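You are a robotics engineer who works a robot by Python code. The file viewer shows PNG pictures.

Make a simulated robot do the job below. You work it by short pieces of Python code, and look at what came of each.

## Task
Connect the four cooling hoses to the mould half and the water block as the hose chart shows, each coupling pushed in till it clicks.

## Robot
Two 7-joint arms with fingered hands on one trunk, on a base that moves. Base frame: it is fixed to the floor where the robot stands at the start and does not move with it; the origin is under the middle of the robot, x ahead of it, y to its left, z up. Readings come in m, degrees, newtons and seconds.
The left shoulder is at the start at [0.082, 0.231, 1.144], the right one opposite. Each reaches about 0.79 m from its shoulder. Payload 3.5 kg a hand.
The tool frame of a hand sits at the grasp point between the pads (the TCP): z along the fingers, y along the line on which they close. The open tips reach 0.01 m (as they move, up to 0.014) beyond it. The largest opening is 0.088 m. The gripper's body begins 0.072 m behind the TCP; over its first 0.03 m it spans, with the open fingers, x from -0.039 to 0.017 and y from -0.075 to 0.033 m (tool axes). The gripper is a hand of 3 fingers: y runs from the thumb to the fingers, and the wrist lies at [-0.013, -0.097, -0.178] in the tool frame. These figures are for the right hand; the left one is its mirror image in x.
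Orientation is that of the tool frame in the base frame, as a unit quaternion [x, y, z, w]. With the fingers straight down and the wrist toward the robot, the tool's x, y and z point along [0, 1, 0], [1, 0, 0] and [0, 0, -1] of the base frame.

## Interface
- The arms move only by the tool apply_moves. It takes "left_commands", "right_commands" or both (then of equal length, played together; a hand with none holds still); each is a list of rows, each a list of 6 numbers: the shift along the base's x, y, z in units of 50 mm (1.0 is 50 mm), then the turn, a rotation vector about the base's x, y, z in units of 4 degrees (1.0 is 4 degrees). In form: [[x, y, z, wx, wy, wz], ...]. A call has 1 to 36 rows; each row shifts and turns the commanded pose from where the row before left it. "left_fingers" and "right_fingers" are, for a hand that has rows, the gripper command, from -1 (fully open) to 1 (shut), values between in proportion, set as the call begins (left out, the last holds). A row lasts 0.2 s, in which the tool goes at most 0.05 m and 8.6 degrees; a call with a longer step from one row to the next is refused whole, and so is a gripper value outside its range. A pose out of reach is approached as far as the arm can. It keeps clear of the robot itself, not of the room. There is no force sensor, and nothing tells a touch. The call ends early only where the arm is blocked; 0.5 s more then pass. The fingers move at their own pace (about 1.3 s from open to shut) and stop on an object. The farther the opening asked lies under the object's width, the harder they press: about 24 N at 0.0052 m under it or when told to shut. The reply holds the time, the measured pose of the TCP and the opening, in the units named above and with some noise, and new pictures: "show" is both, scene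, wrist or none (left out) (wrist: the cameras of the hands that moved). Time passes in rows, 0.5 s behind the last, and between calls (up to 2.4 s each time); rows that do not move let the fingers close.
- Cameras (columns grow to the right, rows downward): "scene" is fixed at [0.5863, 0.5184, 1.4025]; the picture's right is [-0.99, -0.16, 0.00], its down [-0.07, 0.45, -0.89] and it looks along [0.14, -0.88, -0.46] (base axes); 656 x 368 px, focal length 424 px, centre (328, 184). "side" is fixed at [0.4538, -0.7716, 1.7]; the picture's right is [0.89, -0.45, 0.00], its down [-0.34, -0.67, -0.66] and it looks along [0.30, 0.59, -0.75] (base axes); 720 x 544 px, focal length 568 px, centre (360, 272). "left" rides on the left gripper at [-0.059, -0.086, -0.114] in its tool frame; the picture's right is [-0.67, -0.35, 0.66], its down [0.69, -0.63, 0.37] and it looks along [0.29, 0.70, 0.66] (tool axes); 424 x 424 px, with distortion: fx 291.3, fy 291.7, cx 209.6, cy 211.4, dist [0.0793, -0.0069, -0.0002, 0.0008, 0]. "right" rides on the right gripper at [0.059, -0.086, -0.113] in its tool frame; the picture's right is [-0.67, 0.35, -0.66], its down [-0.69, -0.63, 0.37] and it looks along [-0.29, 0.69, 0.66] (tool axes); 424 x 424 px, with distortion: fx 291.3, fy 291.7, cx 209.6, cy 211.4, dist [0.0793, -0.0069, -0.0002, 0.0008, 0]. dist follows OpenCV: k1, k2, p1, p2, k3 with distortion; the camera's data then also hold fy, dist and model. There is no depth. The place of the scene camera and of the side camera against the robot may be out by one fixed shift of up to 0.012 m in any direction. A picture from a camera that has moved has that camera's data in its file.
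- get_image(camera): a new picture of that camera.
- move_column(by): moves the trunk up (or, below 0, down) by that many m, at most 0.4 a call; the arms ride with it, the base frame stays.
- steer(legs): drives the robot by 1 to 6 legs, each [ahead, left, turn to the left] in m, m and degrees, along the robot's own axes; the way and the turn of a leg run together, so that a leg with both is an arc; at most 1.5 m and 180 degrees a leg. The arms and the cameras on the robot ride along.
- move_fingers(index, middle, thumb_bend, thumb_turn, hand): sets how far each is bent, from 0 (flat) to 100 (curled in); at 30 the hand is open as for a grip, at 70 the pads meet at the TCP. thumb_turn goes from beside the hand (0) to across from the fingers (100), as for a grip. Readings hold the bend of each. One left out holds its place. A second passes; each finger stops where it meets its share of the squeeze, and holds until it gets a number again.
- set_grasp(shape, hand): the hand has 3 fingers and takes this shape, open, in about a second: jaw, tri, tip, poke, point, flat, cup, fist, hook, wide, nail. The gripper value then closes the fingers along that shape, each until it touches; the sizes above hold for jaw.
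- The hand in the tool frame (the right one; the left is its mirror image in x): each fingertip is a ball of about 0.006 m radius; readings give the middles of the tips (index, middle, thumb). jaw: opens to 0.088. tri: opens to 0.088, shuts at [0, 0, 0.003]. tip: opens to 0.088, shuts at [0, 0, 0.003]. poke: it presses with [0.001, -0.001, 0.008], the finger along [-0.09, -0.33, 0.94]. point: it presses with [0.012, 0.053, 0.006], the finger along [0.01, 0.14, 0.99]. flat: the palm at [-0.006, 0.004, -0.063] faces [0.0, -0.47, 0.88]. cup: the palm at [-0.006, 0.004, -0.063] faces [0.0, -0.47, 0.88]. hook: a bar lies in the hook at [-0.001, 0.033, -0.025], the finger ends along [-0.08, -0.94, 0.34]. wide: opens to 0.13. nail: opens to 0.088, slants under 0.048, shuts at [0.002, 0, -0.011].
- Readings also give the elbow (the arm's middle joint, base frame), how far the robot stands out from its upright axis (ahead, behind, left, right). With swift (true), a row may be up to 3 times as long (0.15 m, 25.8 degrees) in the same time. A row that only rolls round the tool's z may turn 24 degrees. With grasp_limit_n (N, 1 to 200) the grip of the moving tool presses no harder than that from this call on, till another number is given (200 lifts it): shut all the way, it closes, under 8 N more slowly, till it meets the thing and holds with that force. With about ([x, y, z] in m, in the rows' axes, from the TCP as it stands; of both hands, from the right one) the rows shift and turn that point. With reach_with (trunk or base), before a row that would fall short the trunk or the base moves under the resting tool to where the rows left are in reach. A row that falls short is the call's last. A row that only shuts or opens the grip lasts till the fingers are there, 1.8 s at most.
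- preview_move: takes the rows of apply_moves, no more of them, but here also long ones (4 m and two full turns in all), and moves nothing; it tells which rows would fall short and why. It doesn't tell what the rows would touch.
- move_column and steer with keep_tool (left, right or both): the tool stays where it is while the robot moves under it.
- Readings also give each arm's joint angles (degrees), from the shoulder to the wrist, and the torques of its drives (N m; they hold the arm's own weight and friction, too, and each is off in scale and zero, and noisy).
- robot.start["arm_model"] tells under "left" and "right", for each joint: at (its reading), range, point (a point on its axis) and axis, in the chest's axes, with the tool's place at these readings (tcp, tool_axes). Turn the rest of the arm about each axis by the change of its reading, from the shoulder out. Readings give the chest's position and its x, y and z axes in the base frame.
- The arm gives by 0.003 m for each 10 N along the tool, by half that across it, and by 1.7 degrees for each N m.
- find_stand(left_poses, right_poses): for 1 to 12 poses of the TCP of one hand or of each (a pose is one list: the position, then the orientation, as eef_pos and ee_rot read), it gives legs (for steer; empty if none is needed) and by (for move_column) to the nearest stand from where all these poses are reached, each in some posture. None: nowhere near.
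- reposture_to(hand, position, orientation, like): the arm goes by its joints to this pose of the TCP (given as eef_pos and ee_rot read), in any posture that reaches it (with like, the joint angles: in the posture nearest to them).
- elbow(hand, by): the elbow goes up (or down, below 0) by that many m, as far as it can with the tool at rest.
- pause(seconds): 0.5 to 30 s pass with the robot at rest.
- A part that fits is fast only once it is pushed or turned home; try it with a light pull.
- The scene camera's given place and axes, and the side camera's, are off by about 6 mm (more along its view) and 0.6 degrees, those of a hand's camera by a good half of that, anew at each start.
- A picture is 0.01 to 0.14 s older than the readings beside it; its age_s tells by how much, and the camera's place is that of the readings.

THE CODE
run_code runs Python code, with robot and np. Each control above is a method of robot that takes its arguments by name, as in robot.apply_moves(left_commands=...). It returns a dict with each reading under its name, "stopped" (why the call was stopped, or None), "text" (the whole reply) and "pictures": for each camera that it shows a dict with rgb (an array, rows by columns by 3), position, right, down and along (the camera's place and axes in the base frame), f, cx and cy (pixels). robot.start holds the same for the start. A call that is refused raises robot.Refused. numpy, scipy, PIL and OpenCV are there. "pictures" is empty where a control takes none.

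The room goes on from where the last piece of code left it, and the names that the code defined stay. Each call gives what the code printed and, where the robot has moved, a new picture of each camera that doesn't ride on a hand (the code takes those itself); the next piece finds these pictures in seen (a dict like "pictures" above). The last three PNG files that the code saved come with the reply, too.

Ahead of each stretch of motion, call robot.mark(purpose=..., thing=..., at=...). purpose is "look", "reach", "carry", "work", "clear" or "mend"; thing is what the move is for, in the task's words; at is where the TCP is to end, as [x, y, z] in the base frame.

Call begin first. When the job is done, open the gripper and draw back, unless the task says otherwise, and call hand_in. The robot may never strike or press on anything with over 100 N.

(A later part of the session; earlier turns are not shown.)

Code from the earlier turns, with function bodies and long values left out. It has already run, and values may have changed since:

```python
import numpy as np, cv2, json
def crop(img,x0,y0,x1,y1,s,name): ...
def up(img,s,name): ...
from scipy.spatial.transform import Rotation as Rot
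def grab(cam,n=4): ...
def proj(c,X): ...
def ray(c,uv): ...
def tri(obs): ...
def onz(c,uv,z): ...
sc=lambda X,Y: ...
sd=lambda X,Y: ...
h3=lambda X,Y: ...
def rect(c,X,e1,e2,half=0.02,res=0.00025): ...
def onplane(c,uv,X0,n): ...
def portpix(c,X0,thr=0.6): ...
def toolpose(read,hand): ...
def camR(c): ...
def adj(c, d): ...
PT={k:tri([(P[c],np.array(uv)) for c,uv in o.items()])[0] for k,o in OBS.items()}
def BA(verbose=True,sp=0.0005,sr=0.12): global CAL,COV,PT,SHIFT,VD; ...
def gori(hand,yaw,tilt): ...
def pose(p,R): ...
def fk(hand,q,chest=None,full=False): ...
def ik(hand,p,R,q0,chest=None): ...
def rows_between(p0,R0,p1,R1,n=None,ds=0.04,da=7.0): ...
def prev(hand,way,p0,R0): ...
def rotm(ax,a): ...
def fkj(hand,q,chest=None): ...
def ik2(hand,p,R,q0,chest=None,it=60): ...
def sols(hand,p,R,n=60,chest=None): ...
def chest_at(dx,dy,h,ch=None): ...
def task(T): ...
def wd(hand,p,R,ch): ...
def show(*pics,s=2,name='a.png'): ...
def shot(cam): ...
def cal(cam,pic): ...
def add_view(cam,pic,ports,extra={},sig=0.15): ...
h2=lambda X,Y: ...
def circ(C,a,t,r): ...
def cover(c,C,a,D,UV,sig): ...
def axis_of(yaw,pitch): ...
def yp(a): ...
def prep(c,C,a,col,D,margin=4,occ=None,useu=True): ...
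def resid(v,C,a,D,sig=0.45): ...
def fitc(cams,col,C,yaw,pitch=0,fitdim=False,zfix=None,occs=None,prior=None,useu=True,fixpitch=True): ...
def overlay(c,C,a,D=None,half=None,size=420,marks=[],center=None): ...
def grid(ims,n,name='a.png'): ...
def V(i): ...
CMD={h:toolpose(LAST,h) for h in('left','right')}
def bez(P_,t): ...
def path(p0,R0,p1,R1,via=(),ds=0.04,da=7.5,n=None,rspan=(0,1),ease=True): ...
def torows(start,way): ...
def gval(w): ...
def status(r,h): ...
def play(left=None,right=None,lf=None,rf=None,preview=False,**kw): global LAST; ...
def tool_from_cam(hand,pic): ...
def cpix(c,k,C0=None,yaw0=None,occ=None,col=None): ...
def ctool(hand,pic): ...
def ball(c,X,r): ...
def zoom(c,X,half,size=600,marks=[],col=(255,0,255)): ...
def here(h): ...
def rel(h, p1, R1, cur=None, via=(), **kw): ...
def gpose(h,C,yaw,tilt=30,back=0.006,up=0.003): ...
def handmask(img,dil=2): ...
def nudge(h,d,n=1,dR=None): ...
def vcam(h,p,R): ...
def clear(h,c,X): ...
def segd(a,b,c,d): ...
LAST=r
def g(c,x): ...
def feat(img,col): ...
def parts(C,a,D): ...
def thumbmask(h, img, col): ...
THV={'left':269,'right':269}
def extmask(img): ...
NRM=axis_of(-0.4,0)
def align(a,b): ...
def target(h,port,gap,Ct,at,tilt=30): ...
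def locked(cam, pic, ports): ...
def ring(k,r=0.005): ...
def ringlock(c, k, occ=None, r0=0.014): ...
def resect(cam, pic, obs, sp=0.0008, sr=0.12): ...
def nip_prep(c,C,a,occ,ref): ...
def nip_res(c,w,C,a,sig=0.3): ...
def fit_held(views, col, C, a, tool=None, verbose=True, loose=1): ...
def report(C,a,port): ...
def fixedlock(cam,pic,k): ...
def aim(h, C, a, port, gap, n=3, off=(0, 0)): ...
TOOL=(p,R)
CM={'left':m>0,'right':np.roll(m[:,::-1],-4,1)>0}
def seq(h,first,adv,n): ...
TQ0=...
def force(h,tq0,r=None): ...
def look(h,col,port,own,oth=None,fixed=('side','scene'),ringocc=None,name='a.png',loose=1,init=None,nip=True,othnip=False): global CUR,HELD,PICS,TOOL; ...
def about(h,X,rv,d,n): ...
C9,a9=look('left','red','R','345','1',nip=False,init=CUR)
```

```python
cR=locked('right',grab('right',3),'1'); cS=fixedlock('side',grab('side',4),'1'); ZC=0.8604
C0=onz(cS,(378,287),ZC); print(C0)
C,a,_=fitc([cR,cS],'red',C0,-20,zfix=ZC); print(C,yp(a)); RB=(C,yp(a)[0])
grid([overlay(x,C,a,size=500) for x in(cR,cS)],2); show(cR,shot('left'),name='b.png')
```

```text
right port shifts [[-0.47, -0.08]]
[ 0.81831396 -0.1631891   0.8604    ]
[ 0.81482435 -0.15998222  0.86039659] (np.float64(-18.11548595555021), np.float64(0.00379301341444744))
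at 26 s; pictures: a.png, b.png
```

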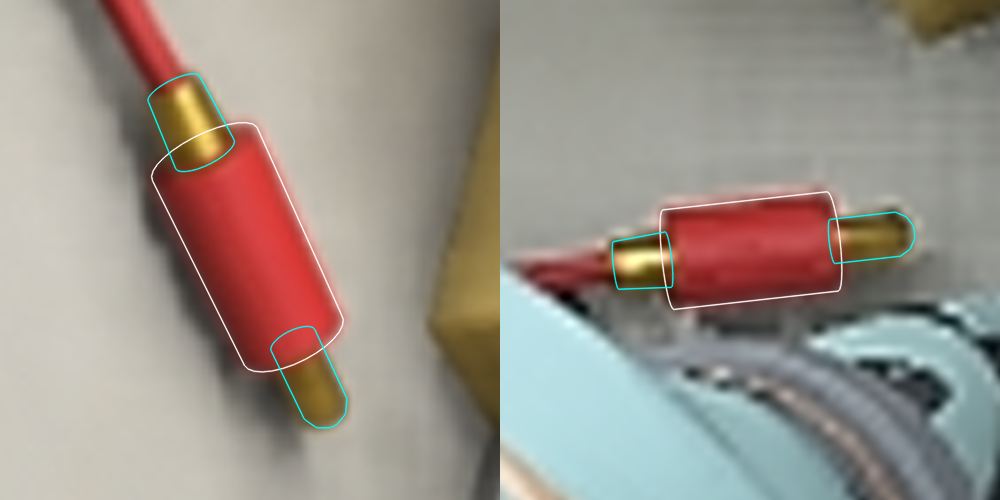

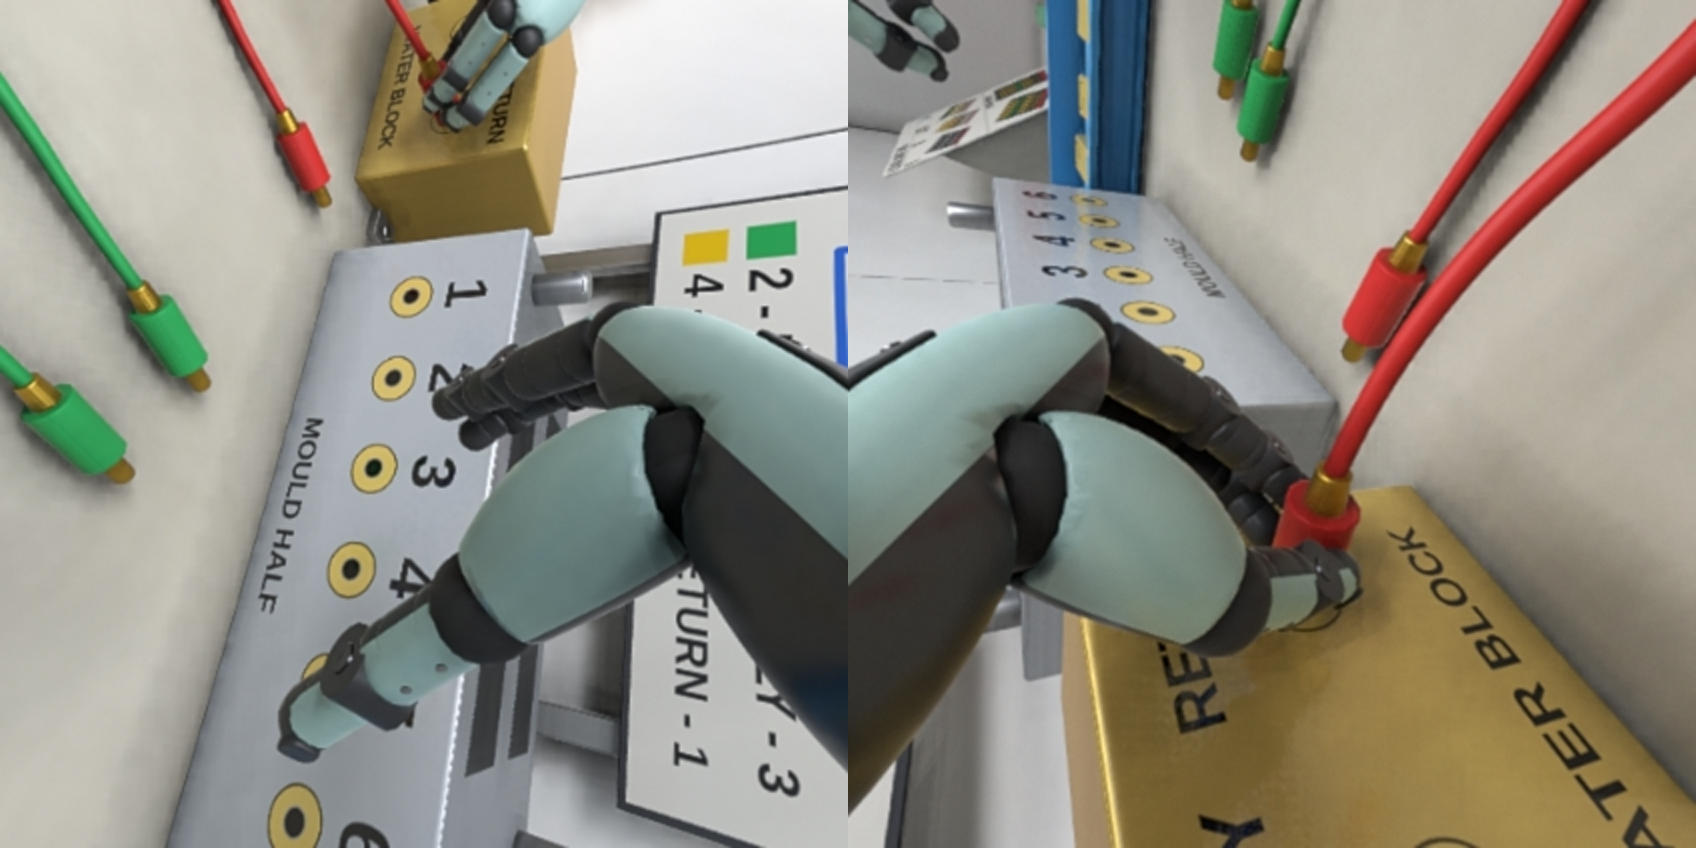

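```python
TILT=20
def gpose(h,C,yaw,tilt=20,back=0.0055,up=0.002):
    R=gori(h,yaw,tilt); return C-back*axis_of(yaw,0)+[0,0,up]+0.0005*R[:,1],R
pg,Rg=gpose('left',*RB); p,R,_=here('left'); pre=pg-0.016*Rg[:,2]
w=rel('left',pre,Rg,via=[p+[-0.02,0,0.06],pre+[-0.005,0,0.115]],ds=0.03,rspan=(0.1,0.9))
dp=CMD['left'][0]-p
for a_,B in w:
    th=a_-dp+B@np.array([0,-0.023,0.003]); print((a_-dp).round(3),'thumb',th.round(3),'to plug axis',(np.hypot(th[1]+0.0865,th[2]-0.9157)*1e3).round(0))
play(left=w,preview=True)
```

```text
[ 0.845 -0.088  0.931] thumb [ 0.849 -0.065  0.929] to plug axis 25.0
[ 0.836 -0.094  0.949] thumb [ 0.841 -0.071  0.946] to plug axis 34.0
[ 0.824 -0.11   0.963] thumb [ 0.829 -0.088  0.961] to plug axis 45.0
[ 0.811 -0.134  0.958] thumb [ 0.818 -0.111  0.956] to plug axis 47.0
[ 0.806 -0.148  0.935] thumb [ 0.812 -0.126  0.933] to plug axis 43.0
[ 0.804 -0.155  0.911] thumb [ 0.811 -0.133  0.908] to plug axis 47.0
[ 0.804 -0.157  0.891] thumb [ 0.812 -0.135  0.888] to plug axis 56.0
[ 0.804 -0.157  0.877] thumb [ 0.812 -0.135  0.875] to plug axis 64.0
every row is in reach
left fingertips at the last pose, as now bent (base frame): [[0.798, -0.167, 0.872], [0.809, -0.169, 0.877], [0.806, -0.144, 0.873]]
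at 26 s; pictures: scene, side
```

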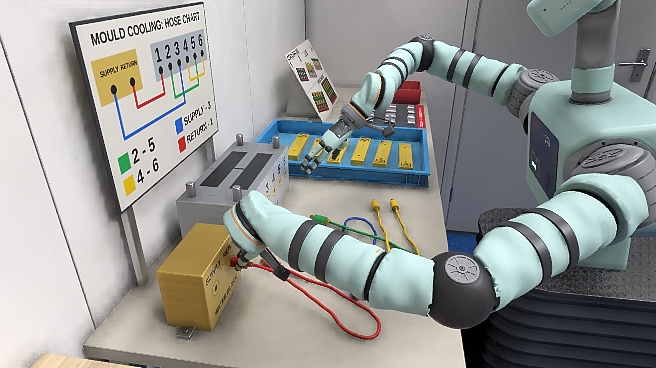

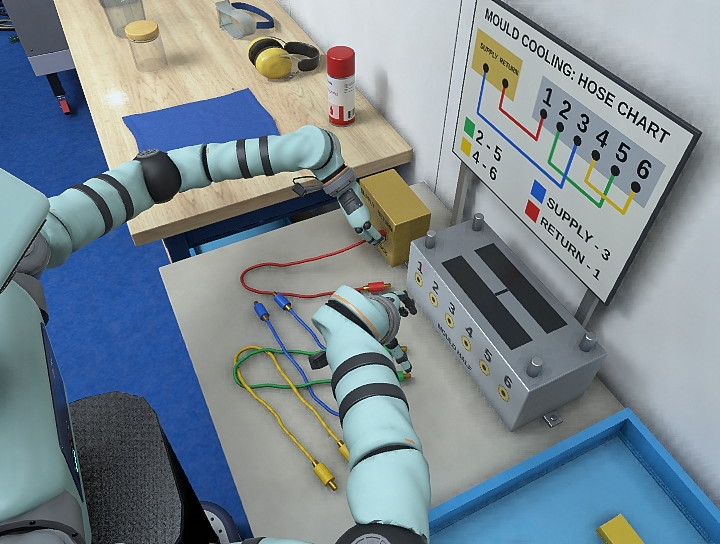

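```python
def release(h,thing,wd=0.034):
    robot.mark(purpose='clear',thing=thing,at=[float(v) for v in CMD[h][0]])
    return play(**{h:[CMD[h]],h[0]+'f':gval(wd)})
release('left','red hose coupling in RETURN')
robot.mark(purpose='reach',thing='second red hose coupling',at=[float(v) for v in pg])
p,R,_=here('left'); w=rel('left',pre,Rg,via=[p+[-0.02,0,0.06],pre+[-0.005,0,0.115]],ds=0.03,rspan=(0.1,0.9))
play(left=w)
def pregrasp(h,col,C0,yaw0,oth=None,name='a.png',own=''):
    p,R,pic=here(h); c=cal(h,pic)
    if own: c=resect(h,pic,{k:portpix(c,PT[k]) for k in own})
    m=np.zeros((424,424),np.uint8); cv2.fillPoly(m,[np.array([[0,190],[45,163],[110,146],[135,152],[195,185],[232,228],[218,256],[205,275],[270,290],[272,320],[230,345],[175,345],[82,294],[0,408]],np.int32)],1)
    m=(m>0) if h=='left' else np.roll(m[:,::-1],-4,1)>0
    C,a,_=fitc([c],col,C0,yaw0,zfix=C0[2],occs=[m]); print('seen - expected',((C-C0)*1e3).round(1),np.round(yp(a),1))
    Xs=[p+R@np.array(t) for t in LAST[h+'_fingertips']]
    ims=[overlay(c,C,a,size=640,marks=[ball(c,X,0.006) for X in Xs])]
    for x in(oth or []): ims.append(overlay(x,C,a,size=640,marks=[ball(x,X,0.006) for X in Xs]))
    grid(ims,2,name); return C,yp(a)[0],(p,R,pic)
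C,yaw,cur=pregrasp('left','red',*RB,oth=[locked('right',grab('right',2),'12')]); show(cur[2],shot('right'),name='b.png')
```

```text
left t 27.6 pos [ 0.8487 -0.0859  0.9183] err mm [-1.4  3.   1.3] deg [-0.15  0.04  0.  ] w 0.0334 stop None
   q [67.9, 53.9, -43.3, 65.9, 124.9, -71.6, -74.0] tq [19.81, 6.2, 2.53, 0.84, 0.19, 0.25, 0.14] elbow [0.495, 0.0929, 1.06] tips [[-0.0051, 0.0234, 0.0033], [0.0086, 0.0229, 0.0033], [0.0002, -0.0242, 0.0039]]
left t 29.6 pos [ 0.8032 -0.158   0.8804] err mm [-2.9  2.2  2.9] deg [-0.24  0.23  0.03] w 0.0333 stop None
   q [71.4, 47.1, -50.2, 64.8, 131.4, -82.4, -68.7] tq [20.63, 5.62, 2.5, 0.94, 0.2, 0.32, 0.15] elbow [0.5182, 0.0616, 1.0535] tips [[-0.0048, 0.023, 0.0044], [0.0086, 0.0229, 0.0033], [0.0002, -0.0242, 0.0039]]
right port shifts [[-0.45, -0.08], [-0.47, -0.05]]
seen - expected [-1.5  1.2  0. ] [-18.8   0.1]
at 30 s; pictures: scene, side, a.png, b.png
```

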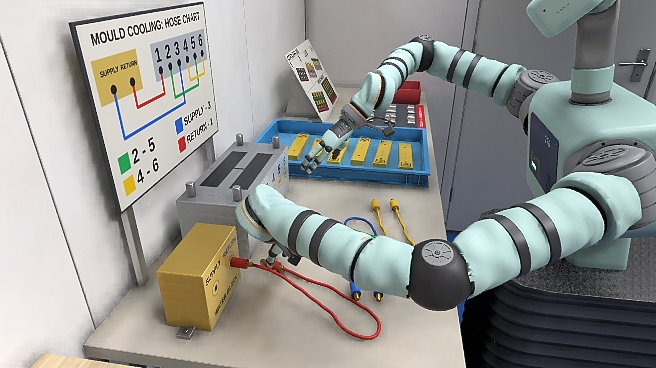

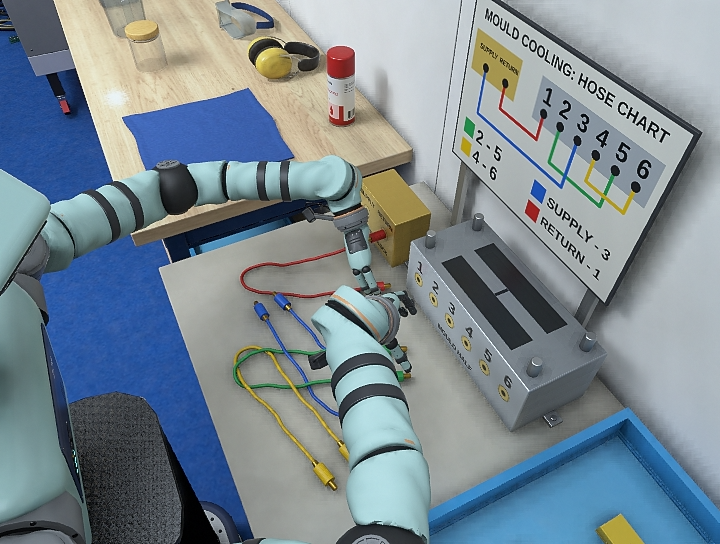

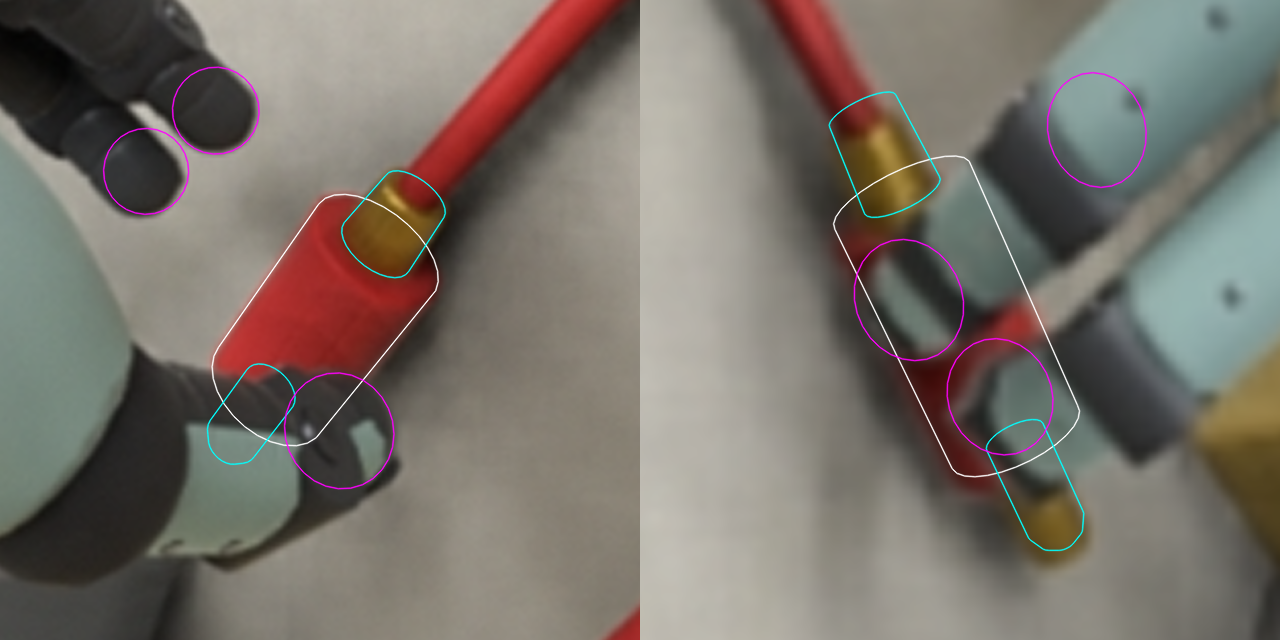

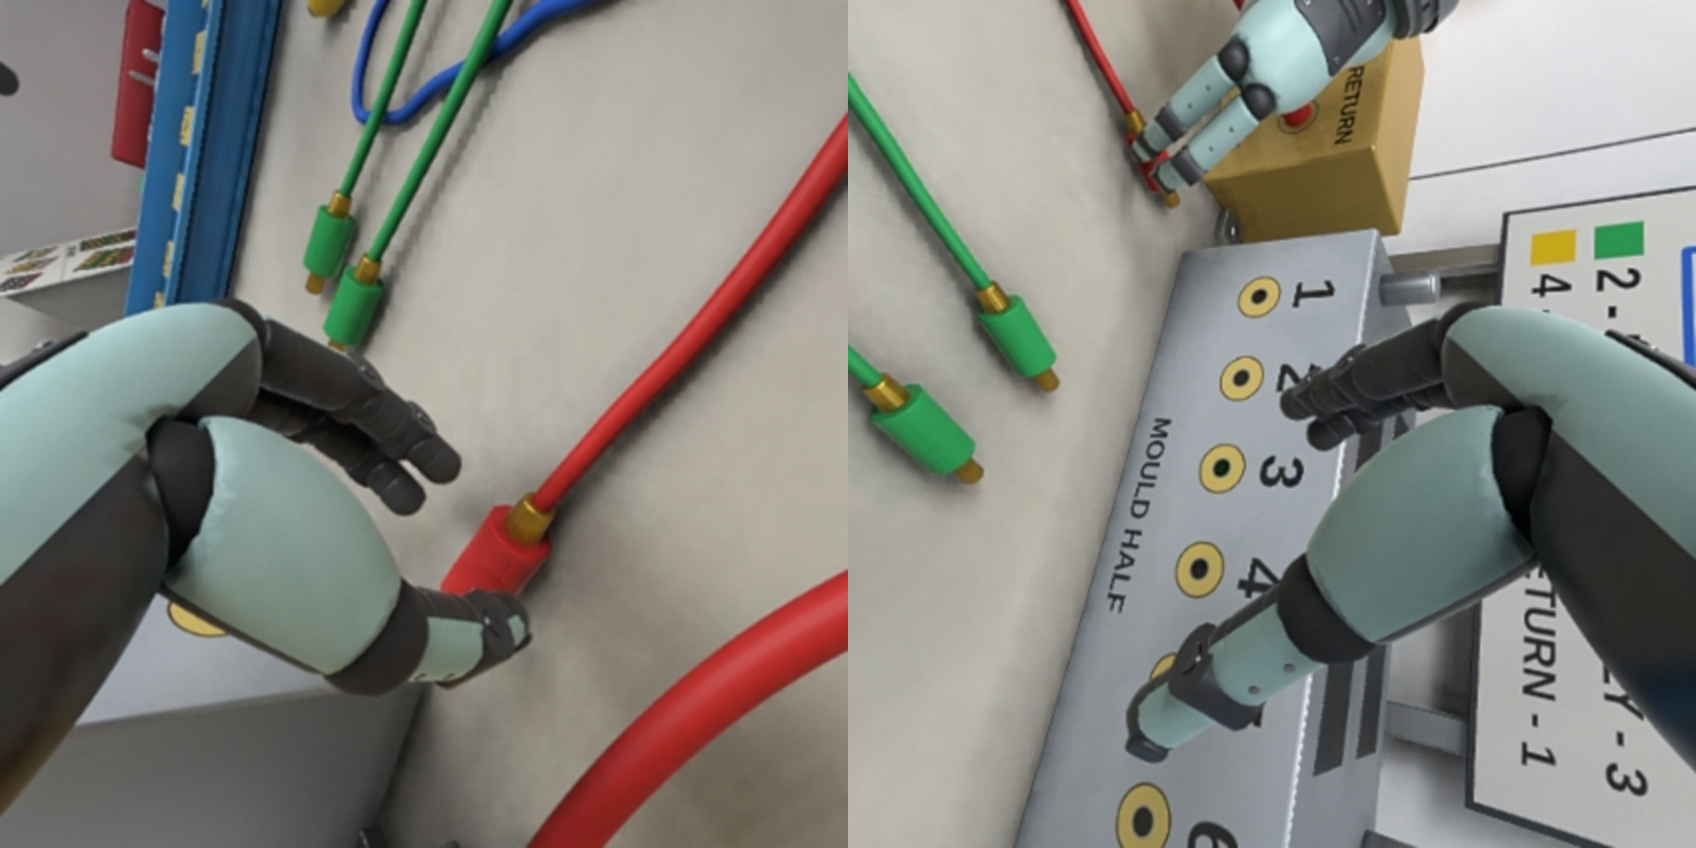

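```python
def blend(h,C,C0,cur):
    # the point on the hand camera's ray that is nearest to what the other pictures gave
    o=cal(h,cur[2])['position']; d=(C-o)/np.linalg.norm(C-o); return o+d*((C0-o)@d)
Cb=blend('left',C,RB[0],cur); print(((Cb-RB[0])*1e3).round(1),cur[0],LAST['left_eef_pos'])
pg,Rg=gpose('left',Cb,-18.4)
play(left=rel('left',pg,Rg,cur=cur,n=3))
def gripcheck(h,col,C0,yaw0,oth=None):
    C,yaw,cur=pregrasp(h,col,C0,yaw0,oth); Cb=blend(h,C,C0,cur); p,R=cur[:2]; a=axis_of(yaw0,0); d=Cb-p
    print('sleeve from TCP: ahead %.1f, along y %.1f, below %.1f'%(d@a*1e3,d@R[:,1]*1e3,-d[2]*1e3)); return Cb,yaw,cur
Cb,yaw,cur=gripcheck('left','red',*RB,oth=[locked('right',grab('right',2),'12')])
```

```text
[-0.9  0.3 -0.9] [ 0.80249578 -0.15749849  0.87915158] [0.8032, -0.158, 0.8804]
left t 30.6 pos [ 0.8112 -0.1589  0.8623] err mm [-1.   2.3  2.5] deg [-0.22  0.18 -0.04] w 0.0331 stop None
   q [71.1, 44.3, -50.0, 60.2, 130.7, -82.7, -72.1] tq [18.06, 4.76, 1.39, 0.26, -0.2, -0.22, 0.08] elbow [0.5206, 0.0508, 1.0418] tips [[-0.005, 0.0223, 0.0029], [0.0086, 0.0229, 0.0033], [0.0002, -0.0242, 0.0039]]
right port shifts [[-0.96, 0.01], [-1.07, -0.06]]
seen - expected [-0.9  2.6  0. ] [-19.3   0.2]
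sleeve from TCP: ahead 4.6, along y -1.7, below 1.9
at 31 s; pictures: scene, side, a.png
```

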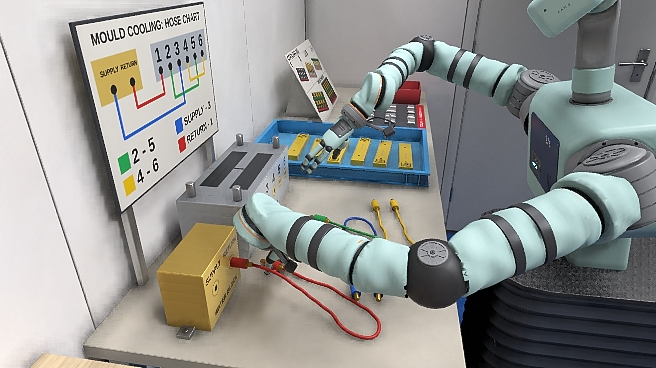

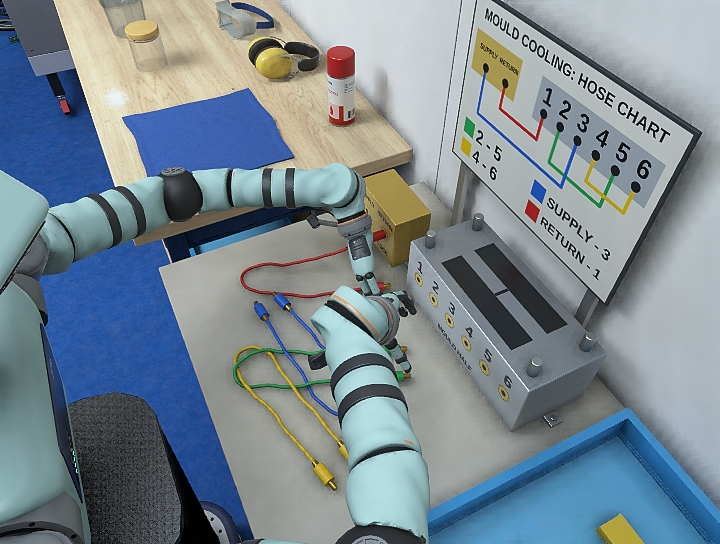

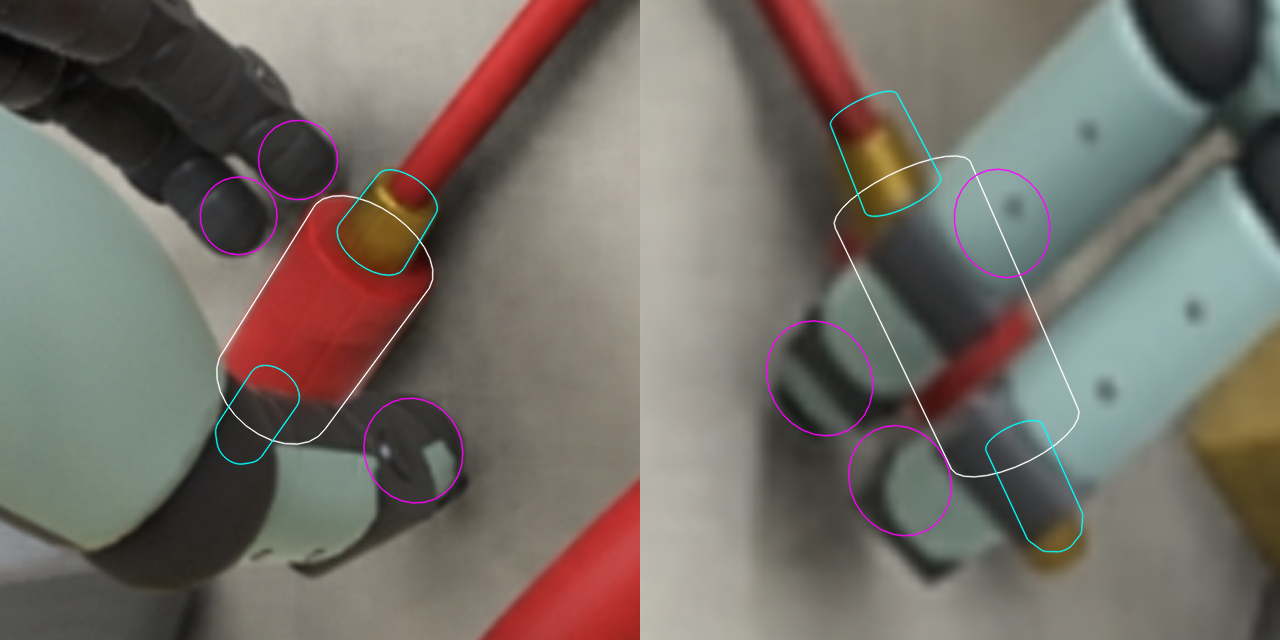

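```python
a=axis_of(yaw,0); R=cur[1]
w=nudge('left',-0.001*a-0.001*R[:,1]+[0,0,0.0004]); play(left=w+w,lf=1.0)
p,R,pic=here('left'); c=cal('left',pic)
C,a,cc=fit_held([dict(c=c,occ=thumbmask('left',pic['rgb'],'red'),brass=True,shift=0.3,w=0.7)],'red',Cb,axis_of(-18.4,0),tool=(p,R),loose=0.4)
print('in tool',(R.T@(C-p)*1e3).round(1),(R.T@a).round(3),yp(a)); HELD=dict(Ct=R.T@(C-p),at=R.T@a)
cR=locked('right',grab('right',2),'12'); grid([overlay(cc[0],C,a,size=640),overlay(cR,C,a,size=640)],2)
```

```text
left t 31.5 pos [ 0.8098 -0.1582  0.8627] err mm [-1.8  1.7  2.5] deg [-0.22  0.18 -0.04] w 0.0154 stop None
   q [71.0, 44.5, -50.0, 60.4, 130.8, -82.7, -72.0] tq [18.46, 5.89, 0.97, 0.43, -0.38, -0.2, 0.14] elbow [0.5199, 0.0484, 1.0433] tips [[-0.0059, 0.0144, 0.0044], [0.0093, 0.0139, 0.0022], [-0.0002, -0.0152, 0.0031]]
shifts px [ 0.06 -0.02] sd [0.3  0.64 0.53 0.62 0.59]
in tool [ 4.  -2.   1.9] [ 0.96  -0.019  0.279] (np.float64(-17.437542874482887), np.float64(3.9176433752019535))
right port shifts [[-0.92, -0.03], [-1.02, -0.04]]
at 31 s; pictures: scene, side, a.png
```

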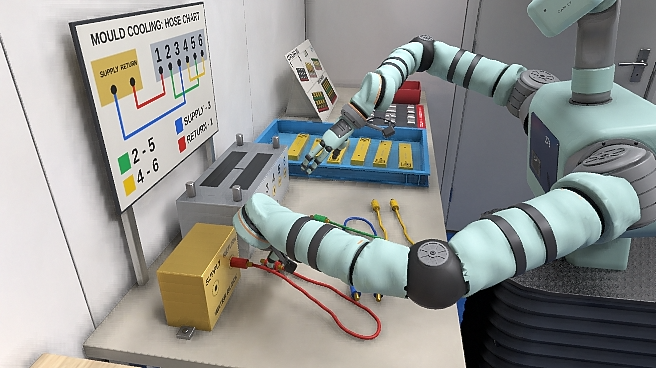

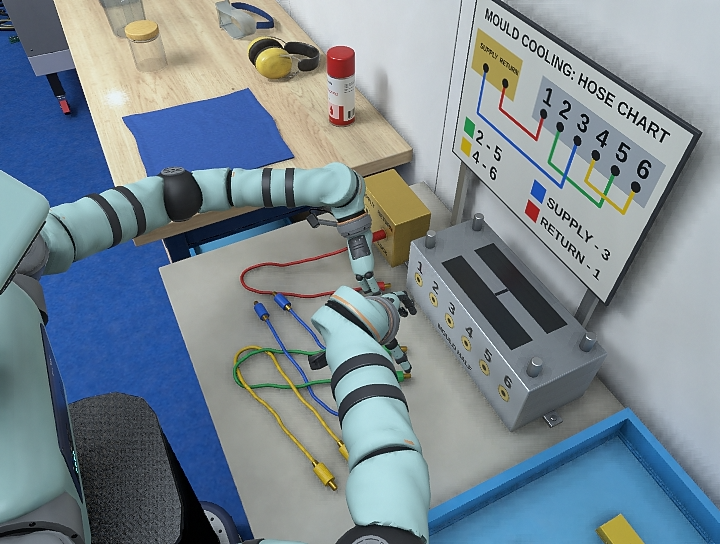

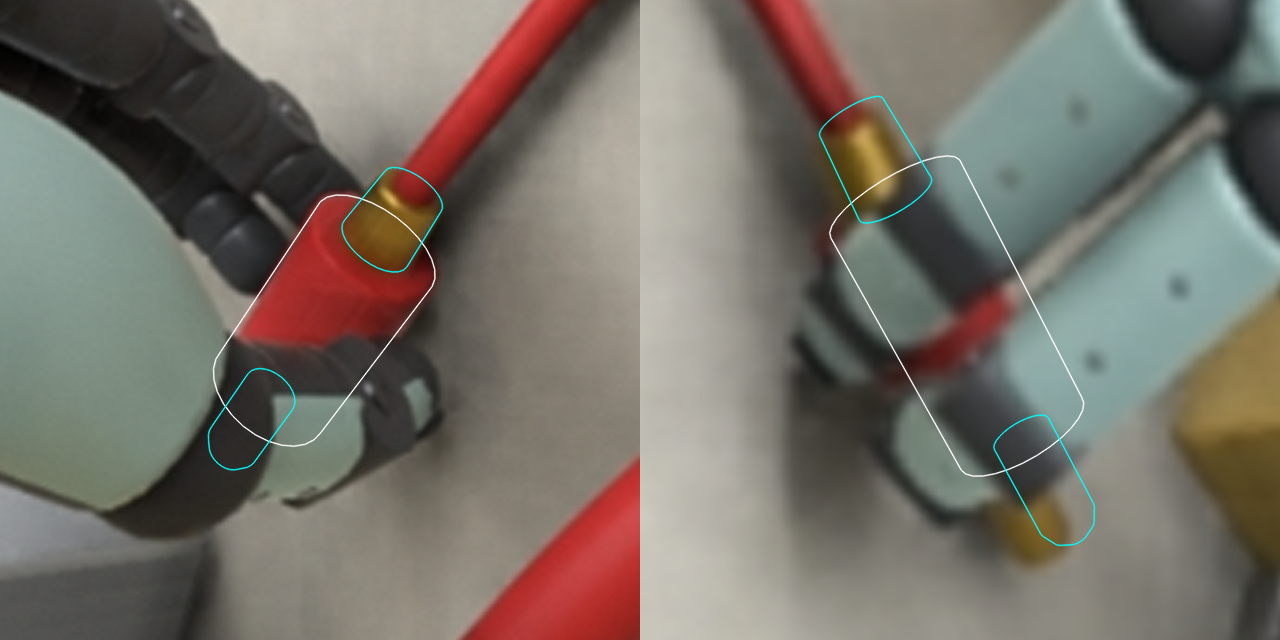

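```python
HELD=dict(Ct=R.T@(Cb+[0,0,0.0003]-p),at=R.T@axis_of(-18.4,0)); print(HELD)
pt,Rt=target('left','1',0.009,tilt=20,**HELD)
robot.mark(purpose='carry',thing='red hose coupling to port 1',at=[float(v) for v in pt])
w=rel('left',pt,Rt,via=[p+[-0.003,0,0.04],pt-[0.02,0,0]],ds=0.022,rspan=(0.15,1)); print(len(w)); play(left=w)
p,R,pic=here('left'); show(pic,shot('right'),name='b.png')
c=cal('left',pic); print({k:proj(c,PT[k])[0].round() for k in 'SR123456'})
Ce,ae=p+R@HELD['Ct'],R@HELD['at']
cams=[c,cal('right',grab('right',1)),cal('side',grab('side',1)),cal('scene',grab('scene',1))]
grid([overlay(x,Ce,ae,size=640,marks=[ring('1'),ring('1',0.0132)],center=Ce+0.015*ae) for x in cams],2)
```

```text
{'Ct': array([ 0.003136  , -0.00074403,  0.00434068]), 'at': array([ 0.93896565, -0.00163941,  0.34400701])}
6
left t 33.2 pos [ 0.8261 -0.2185  0.9166] err mm [-0.6  3.1  0.1] deg [-0.01  0.01 -0.14] w 0.0121 stop None
   q [78.9, 45.0, -56.9, 70.8, 116.2, -67.2, -44.5] tq [21.15, 4.15, 3.2, 0.23, 0.15, 0.35, 0.13] elbow [0.5342, 0.0383, 1.0824] tips [[-0.0044, 0.0126, 0.0043], [0.0089, 0.0121, 0.0037], [0.0012, -0.0124, 0.0014]]
{'S': array([-11918., -36702.]), 'R': array([381., 866.]), '1': array([196., 318.]), '2': array([173., 252.]), '3': array([156., 206.]), '4': array([144., 172.]), '5': array([135., 145.]), '6': array([127., 124.])}
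at 33 s; pictures: scene, side, b.png, a.png
```

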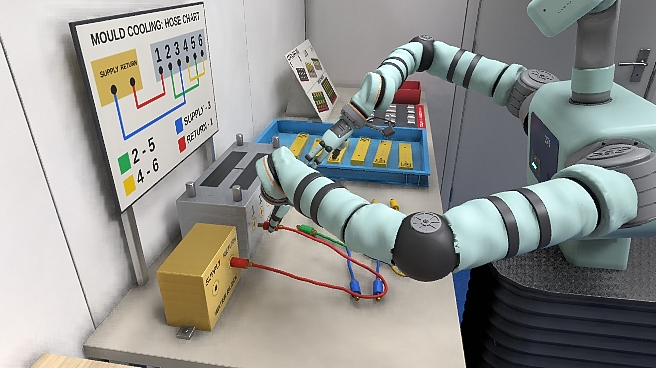

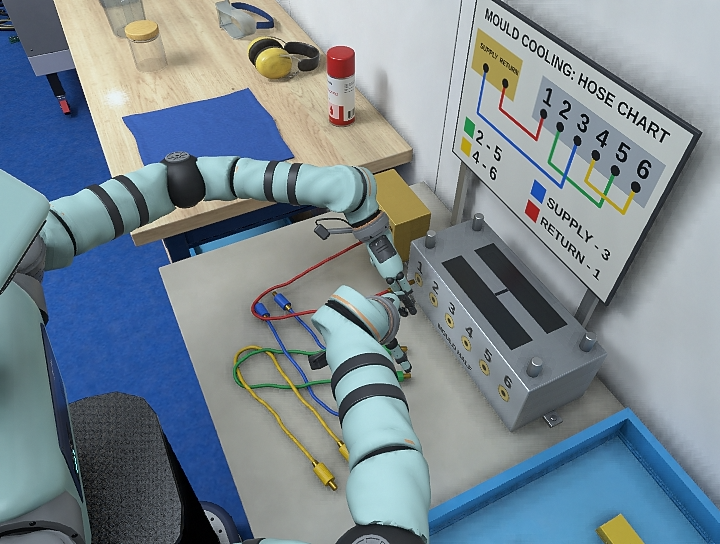

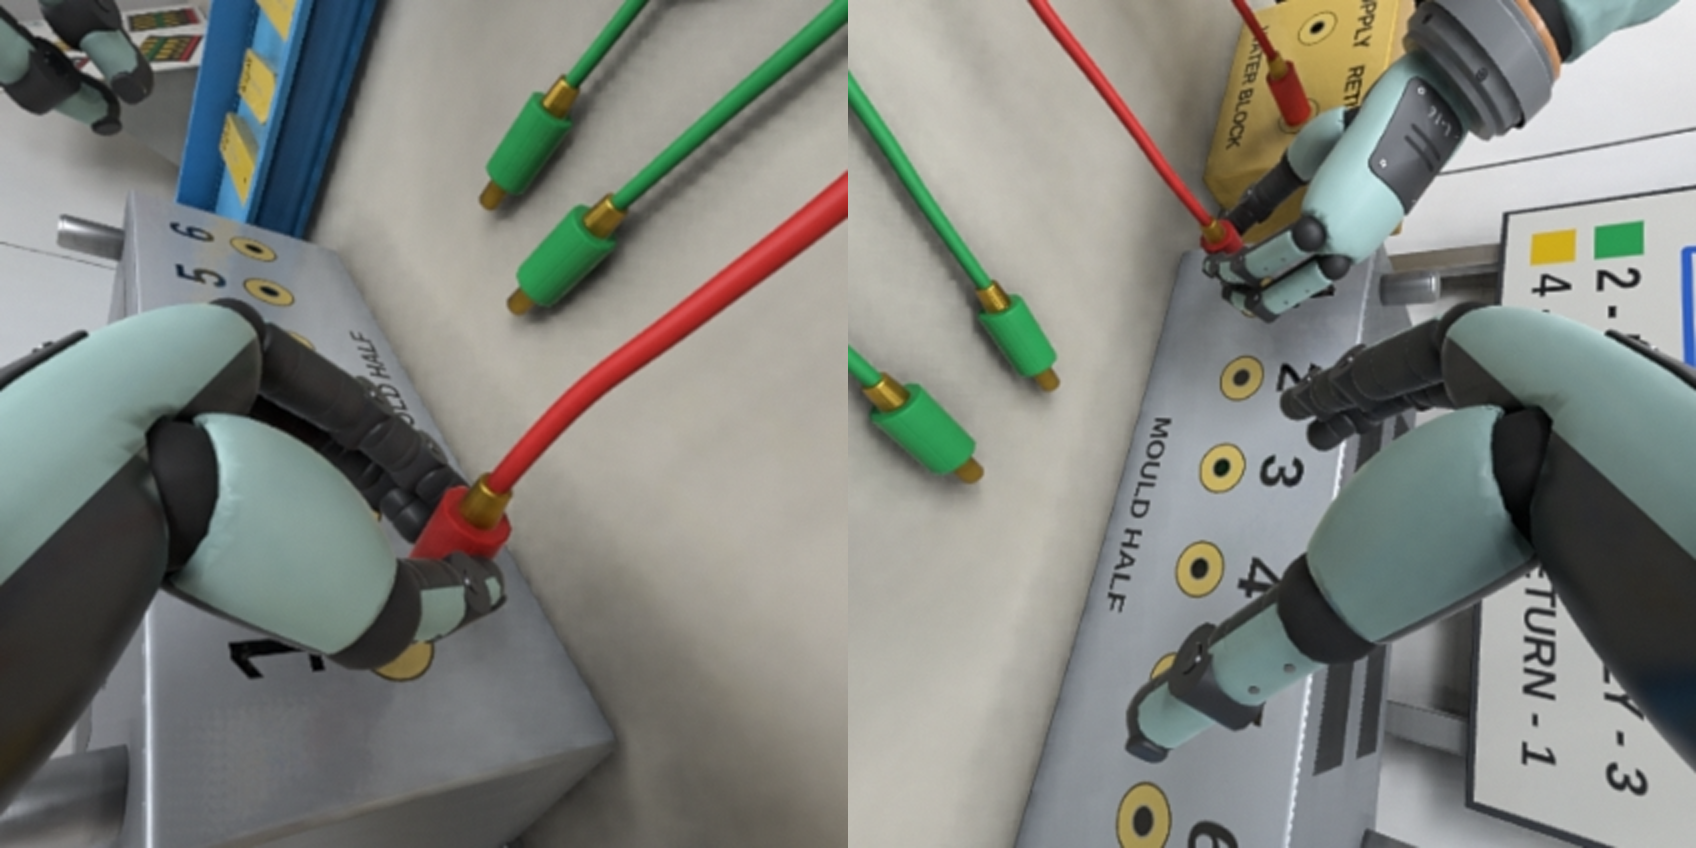

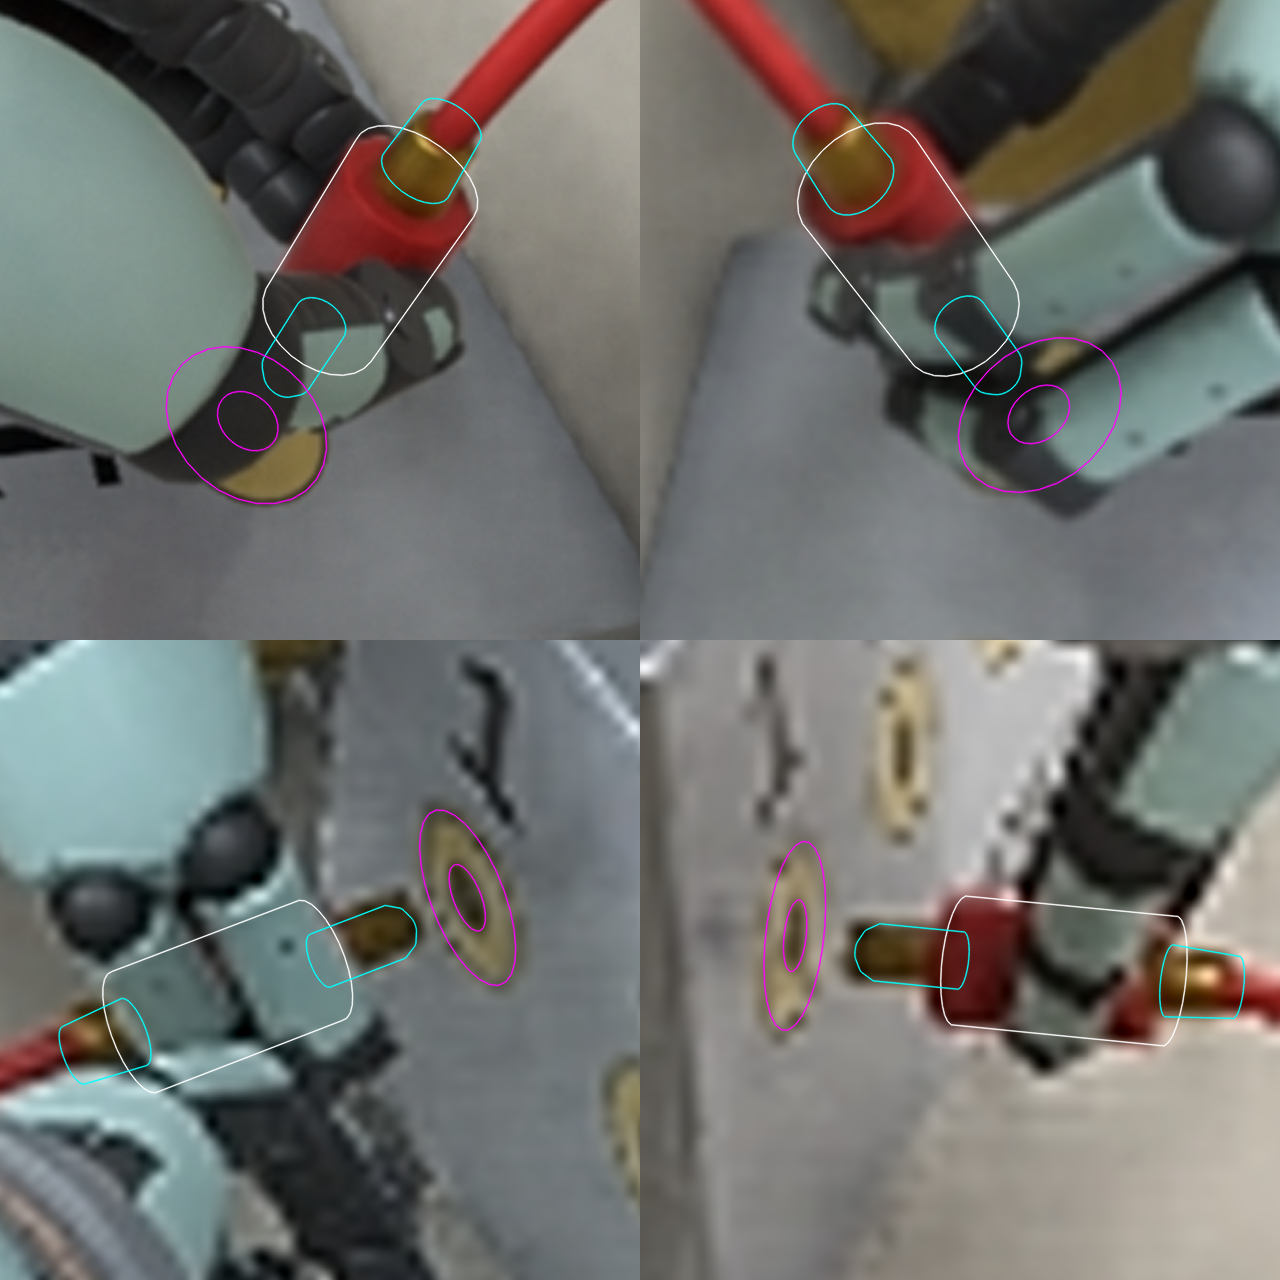

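```python
THV['left']=272
C9,a9=look('left','red','1','56','234',ringocc=CM['left'],othnip=True)
TQ0=np.array(LAST['left_joint torques'])
```

```text
ring 1 21 [-0.26  0.21 13.16]
left resect [ 0.17  0.16 -0.04] [-0.01  0.05  0.03] res px [ 0.05 -0.03 -0.01  0.02 -0.02  0.01]
right port shifts [[-1.12, -0.4], [-1.16, -0.26], [-1.28, -0.13]]
shifts px [ 0.06 -0.02  0.09 -0.05  0.06  0.21 -0.02  0.07] sd [0.21 0.2  0.21 0.39 0.39]
nipple tip from port 1: ahead -7.6 left 1.0 up -0.4 mm; yaw -0.7 pitch 0.2
in tool [ 4.5 -2.2  3.7] was [ 3.1 -0.7  4.3] axis [0.939 0.01  0.343] was [ 0.939 -0.002  0.344]
at 33 s; pictures: a.png
```

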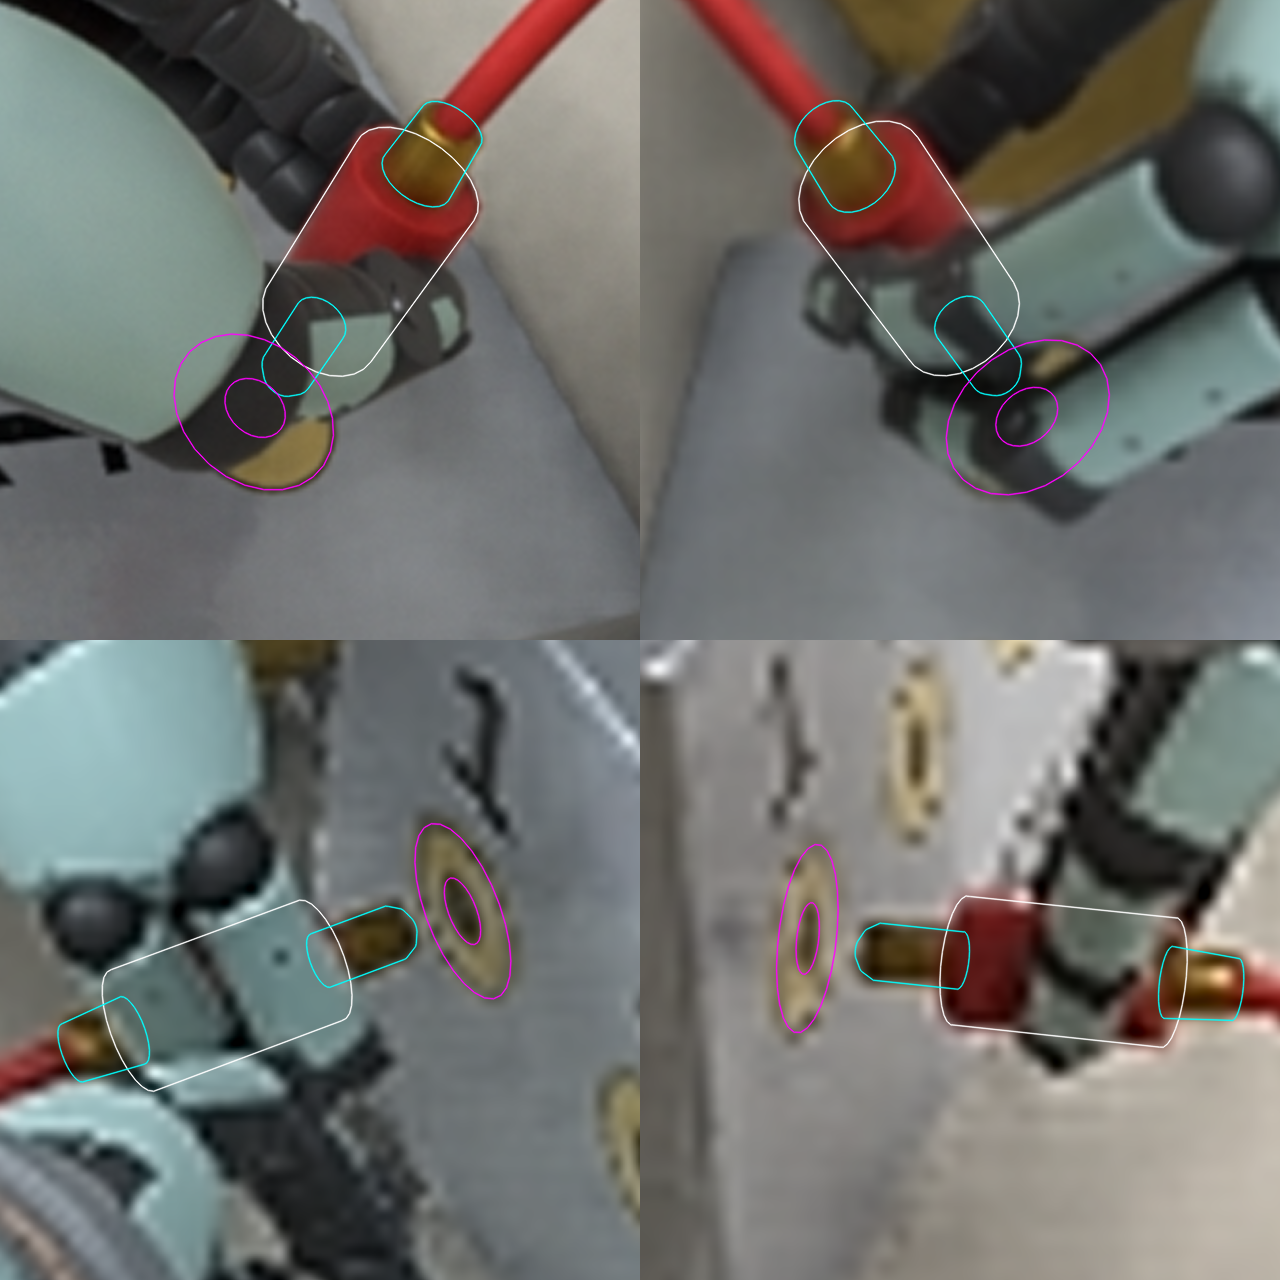

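```python
robot.mark(purpose='work',thing='red hose coupling into port 1',at=[0.849,-0.2195,0.918])
w=aim('left',C9,a9,'1',0.003,n=2); play(left=seq('left',w,0.008,3)); force('left',TQ0)
C9,a9=look('left','red','1','56','234',othnip=True,nip=False)
```

```text
left t 34.7 pos [ 0.836  -0.2223  0.9179] err mm [-3.3  0.8  0.8] deg [-0.15 -0.17 -0.08] w 0.0121 stop None
   q [79.9, 42.7, -56.6, 66.3, 116.7, -67.9, -45.8] tq [22.61, 5.69, 2.7, -0.14, -0.42, 0.38, 0.13] elbow [0.5394, 0.0285, 1.0766] tips [[-0.0012, 0.0123, 0.003], [0.009, 0.0114, 0.002], [-0.0009, -0.0132, 0.0016]]
force by hand [ 1.6  1.3 -0. ] res [-1.45 -0.49  0.57 -0.35  0.21 -0.05 -0.06]
left resect [-0.22  0.3   0.04] [-0.05 -0.03 -0.03] res px [ 0.02 -0.01 -0.04  0.04]
right port shifts [[-1.12, -0.45], [-1.16, -0.3], [-1.28, -0.2]]
shifts px [-0.95  0.57 -0.08  0.08  0.   -0.    0.17  0.16] sd [0.31 0.31 0.31 0.51 0.49]
nipple tip from port 1: ahead 3.3 left 0.9 up 1.5 mm; yaw 2.8 pitch 2.4
in tool [ 4.7 -2.6  3.1] was [ 4.5 -2.2  3.7] axis [ 0.952 -0.04   0.303] was [0.939 0.01  0.343]
at 35 s; pictures: scene, side, a.png
```

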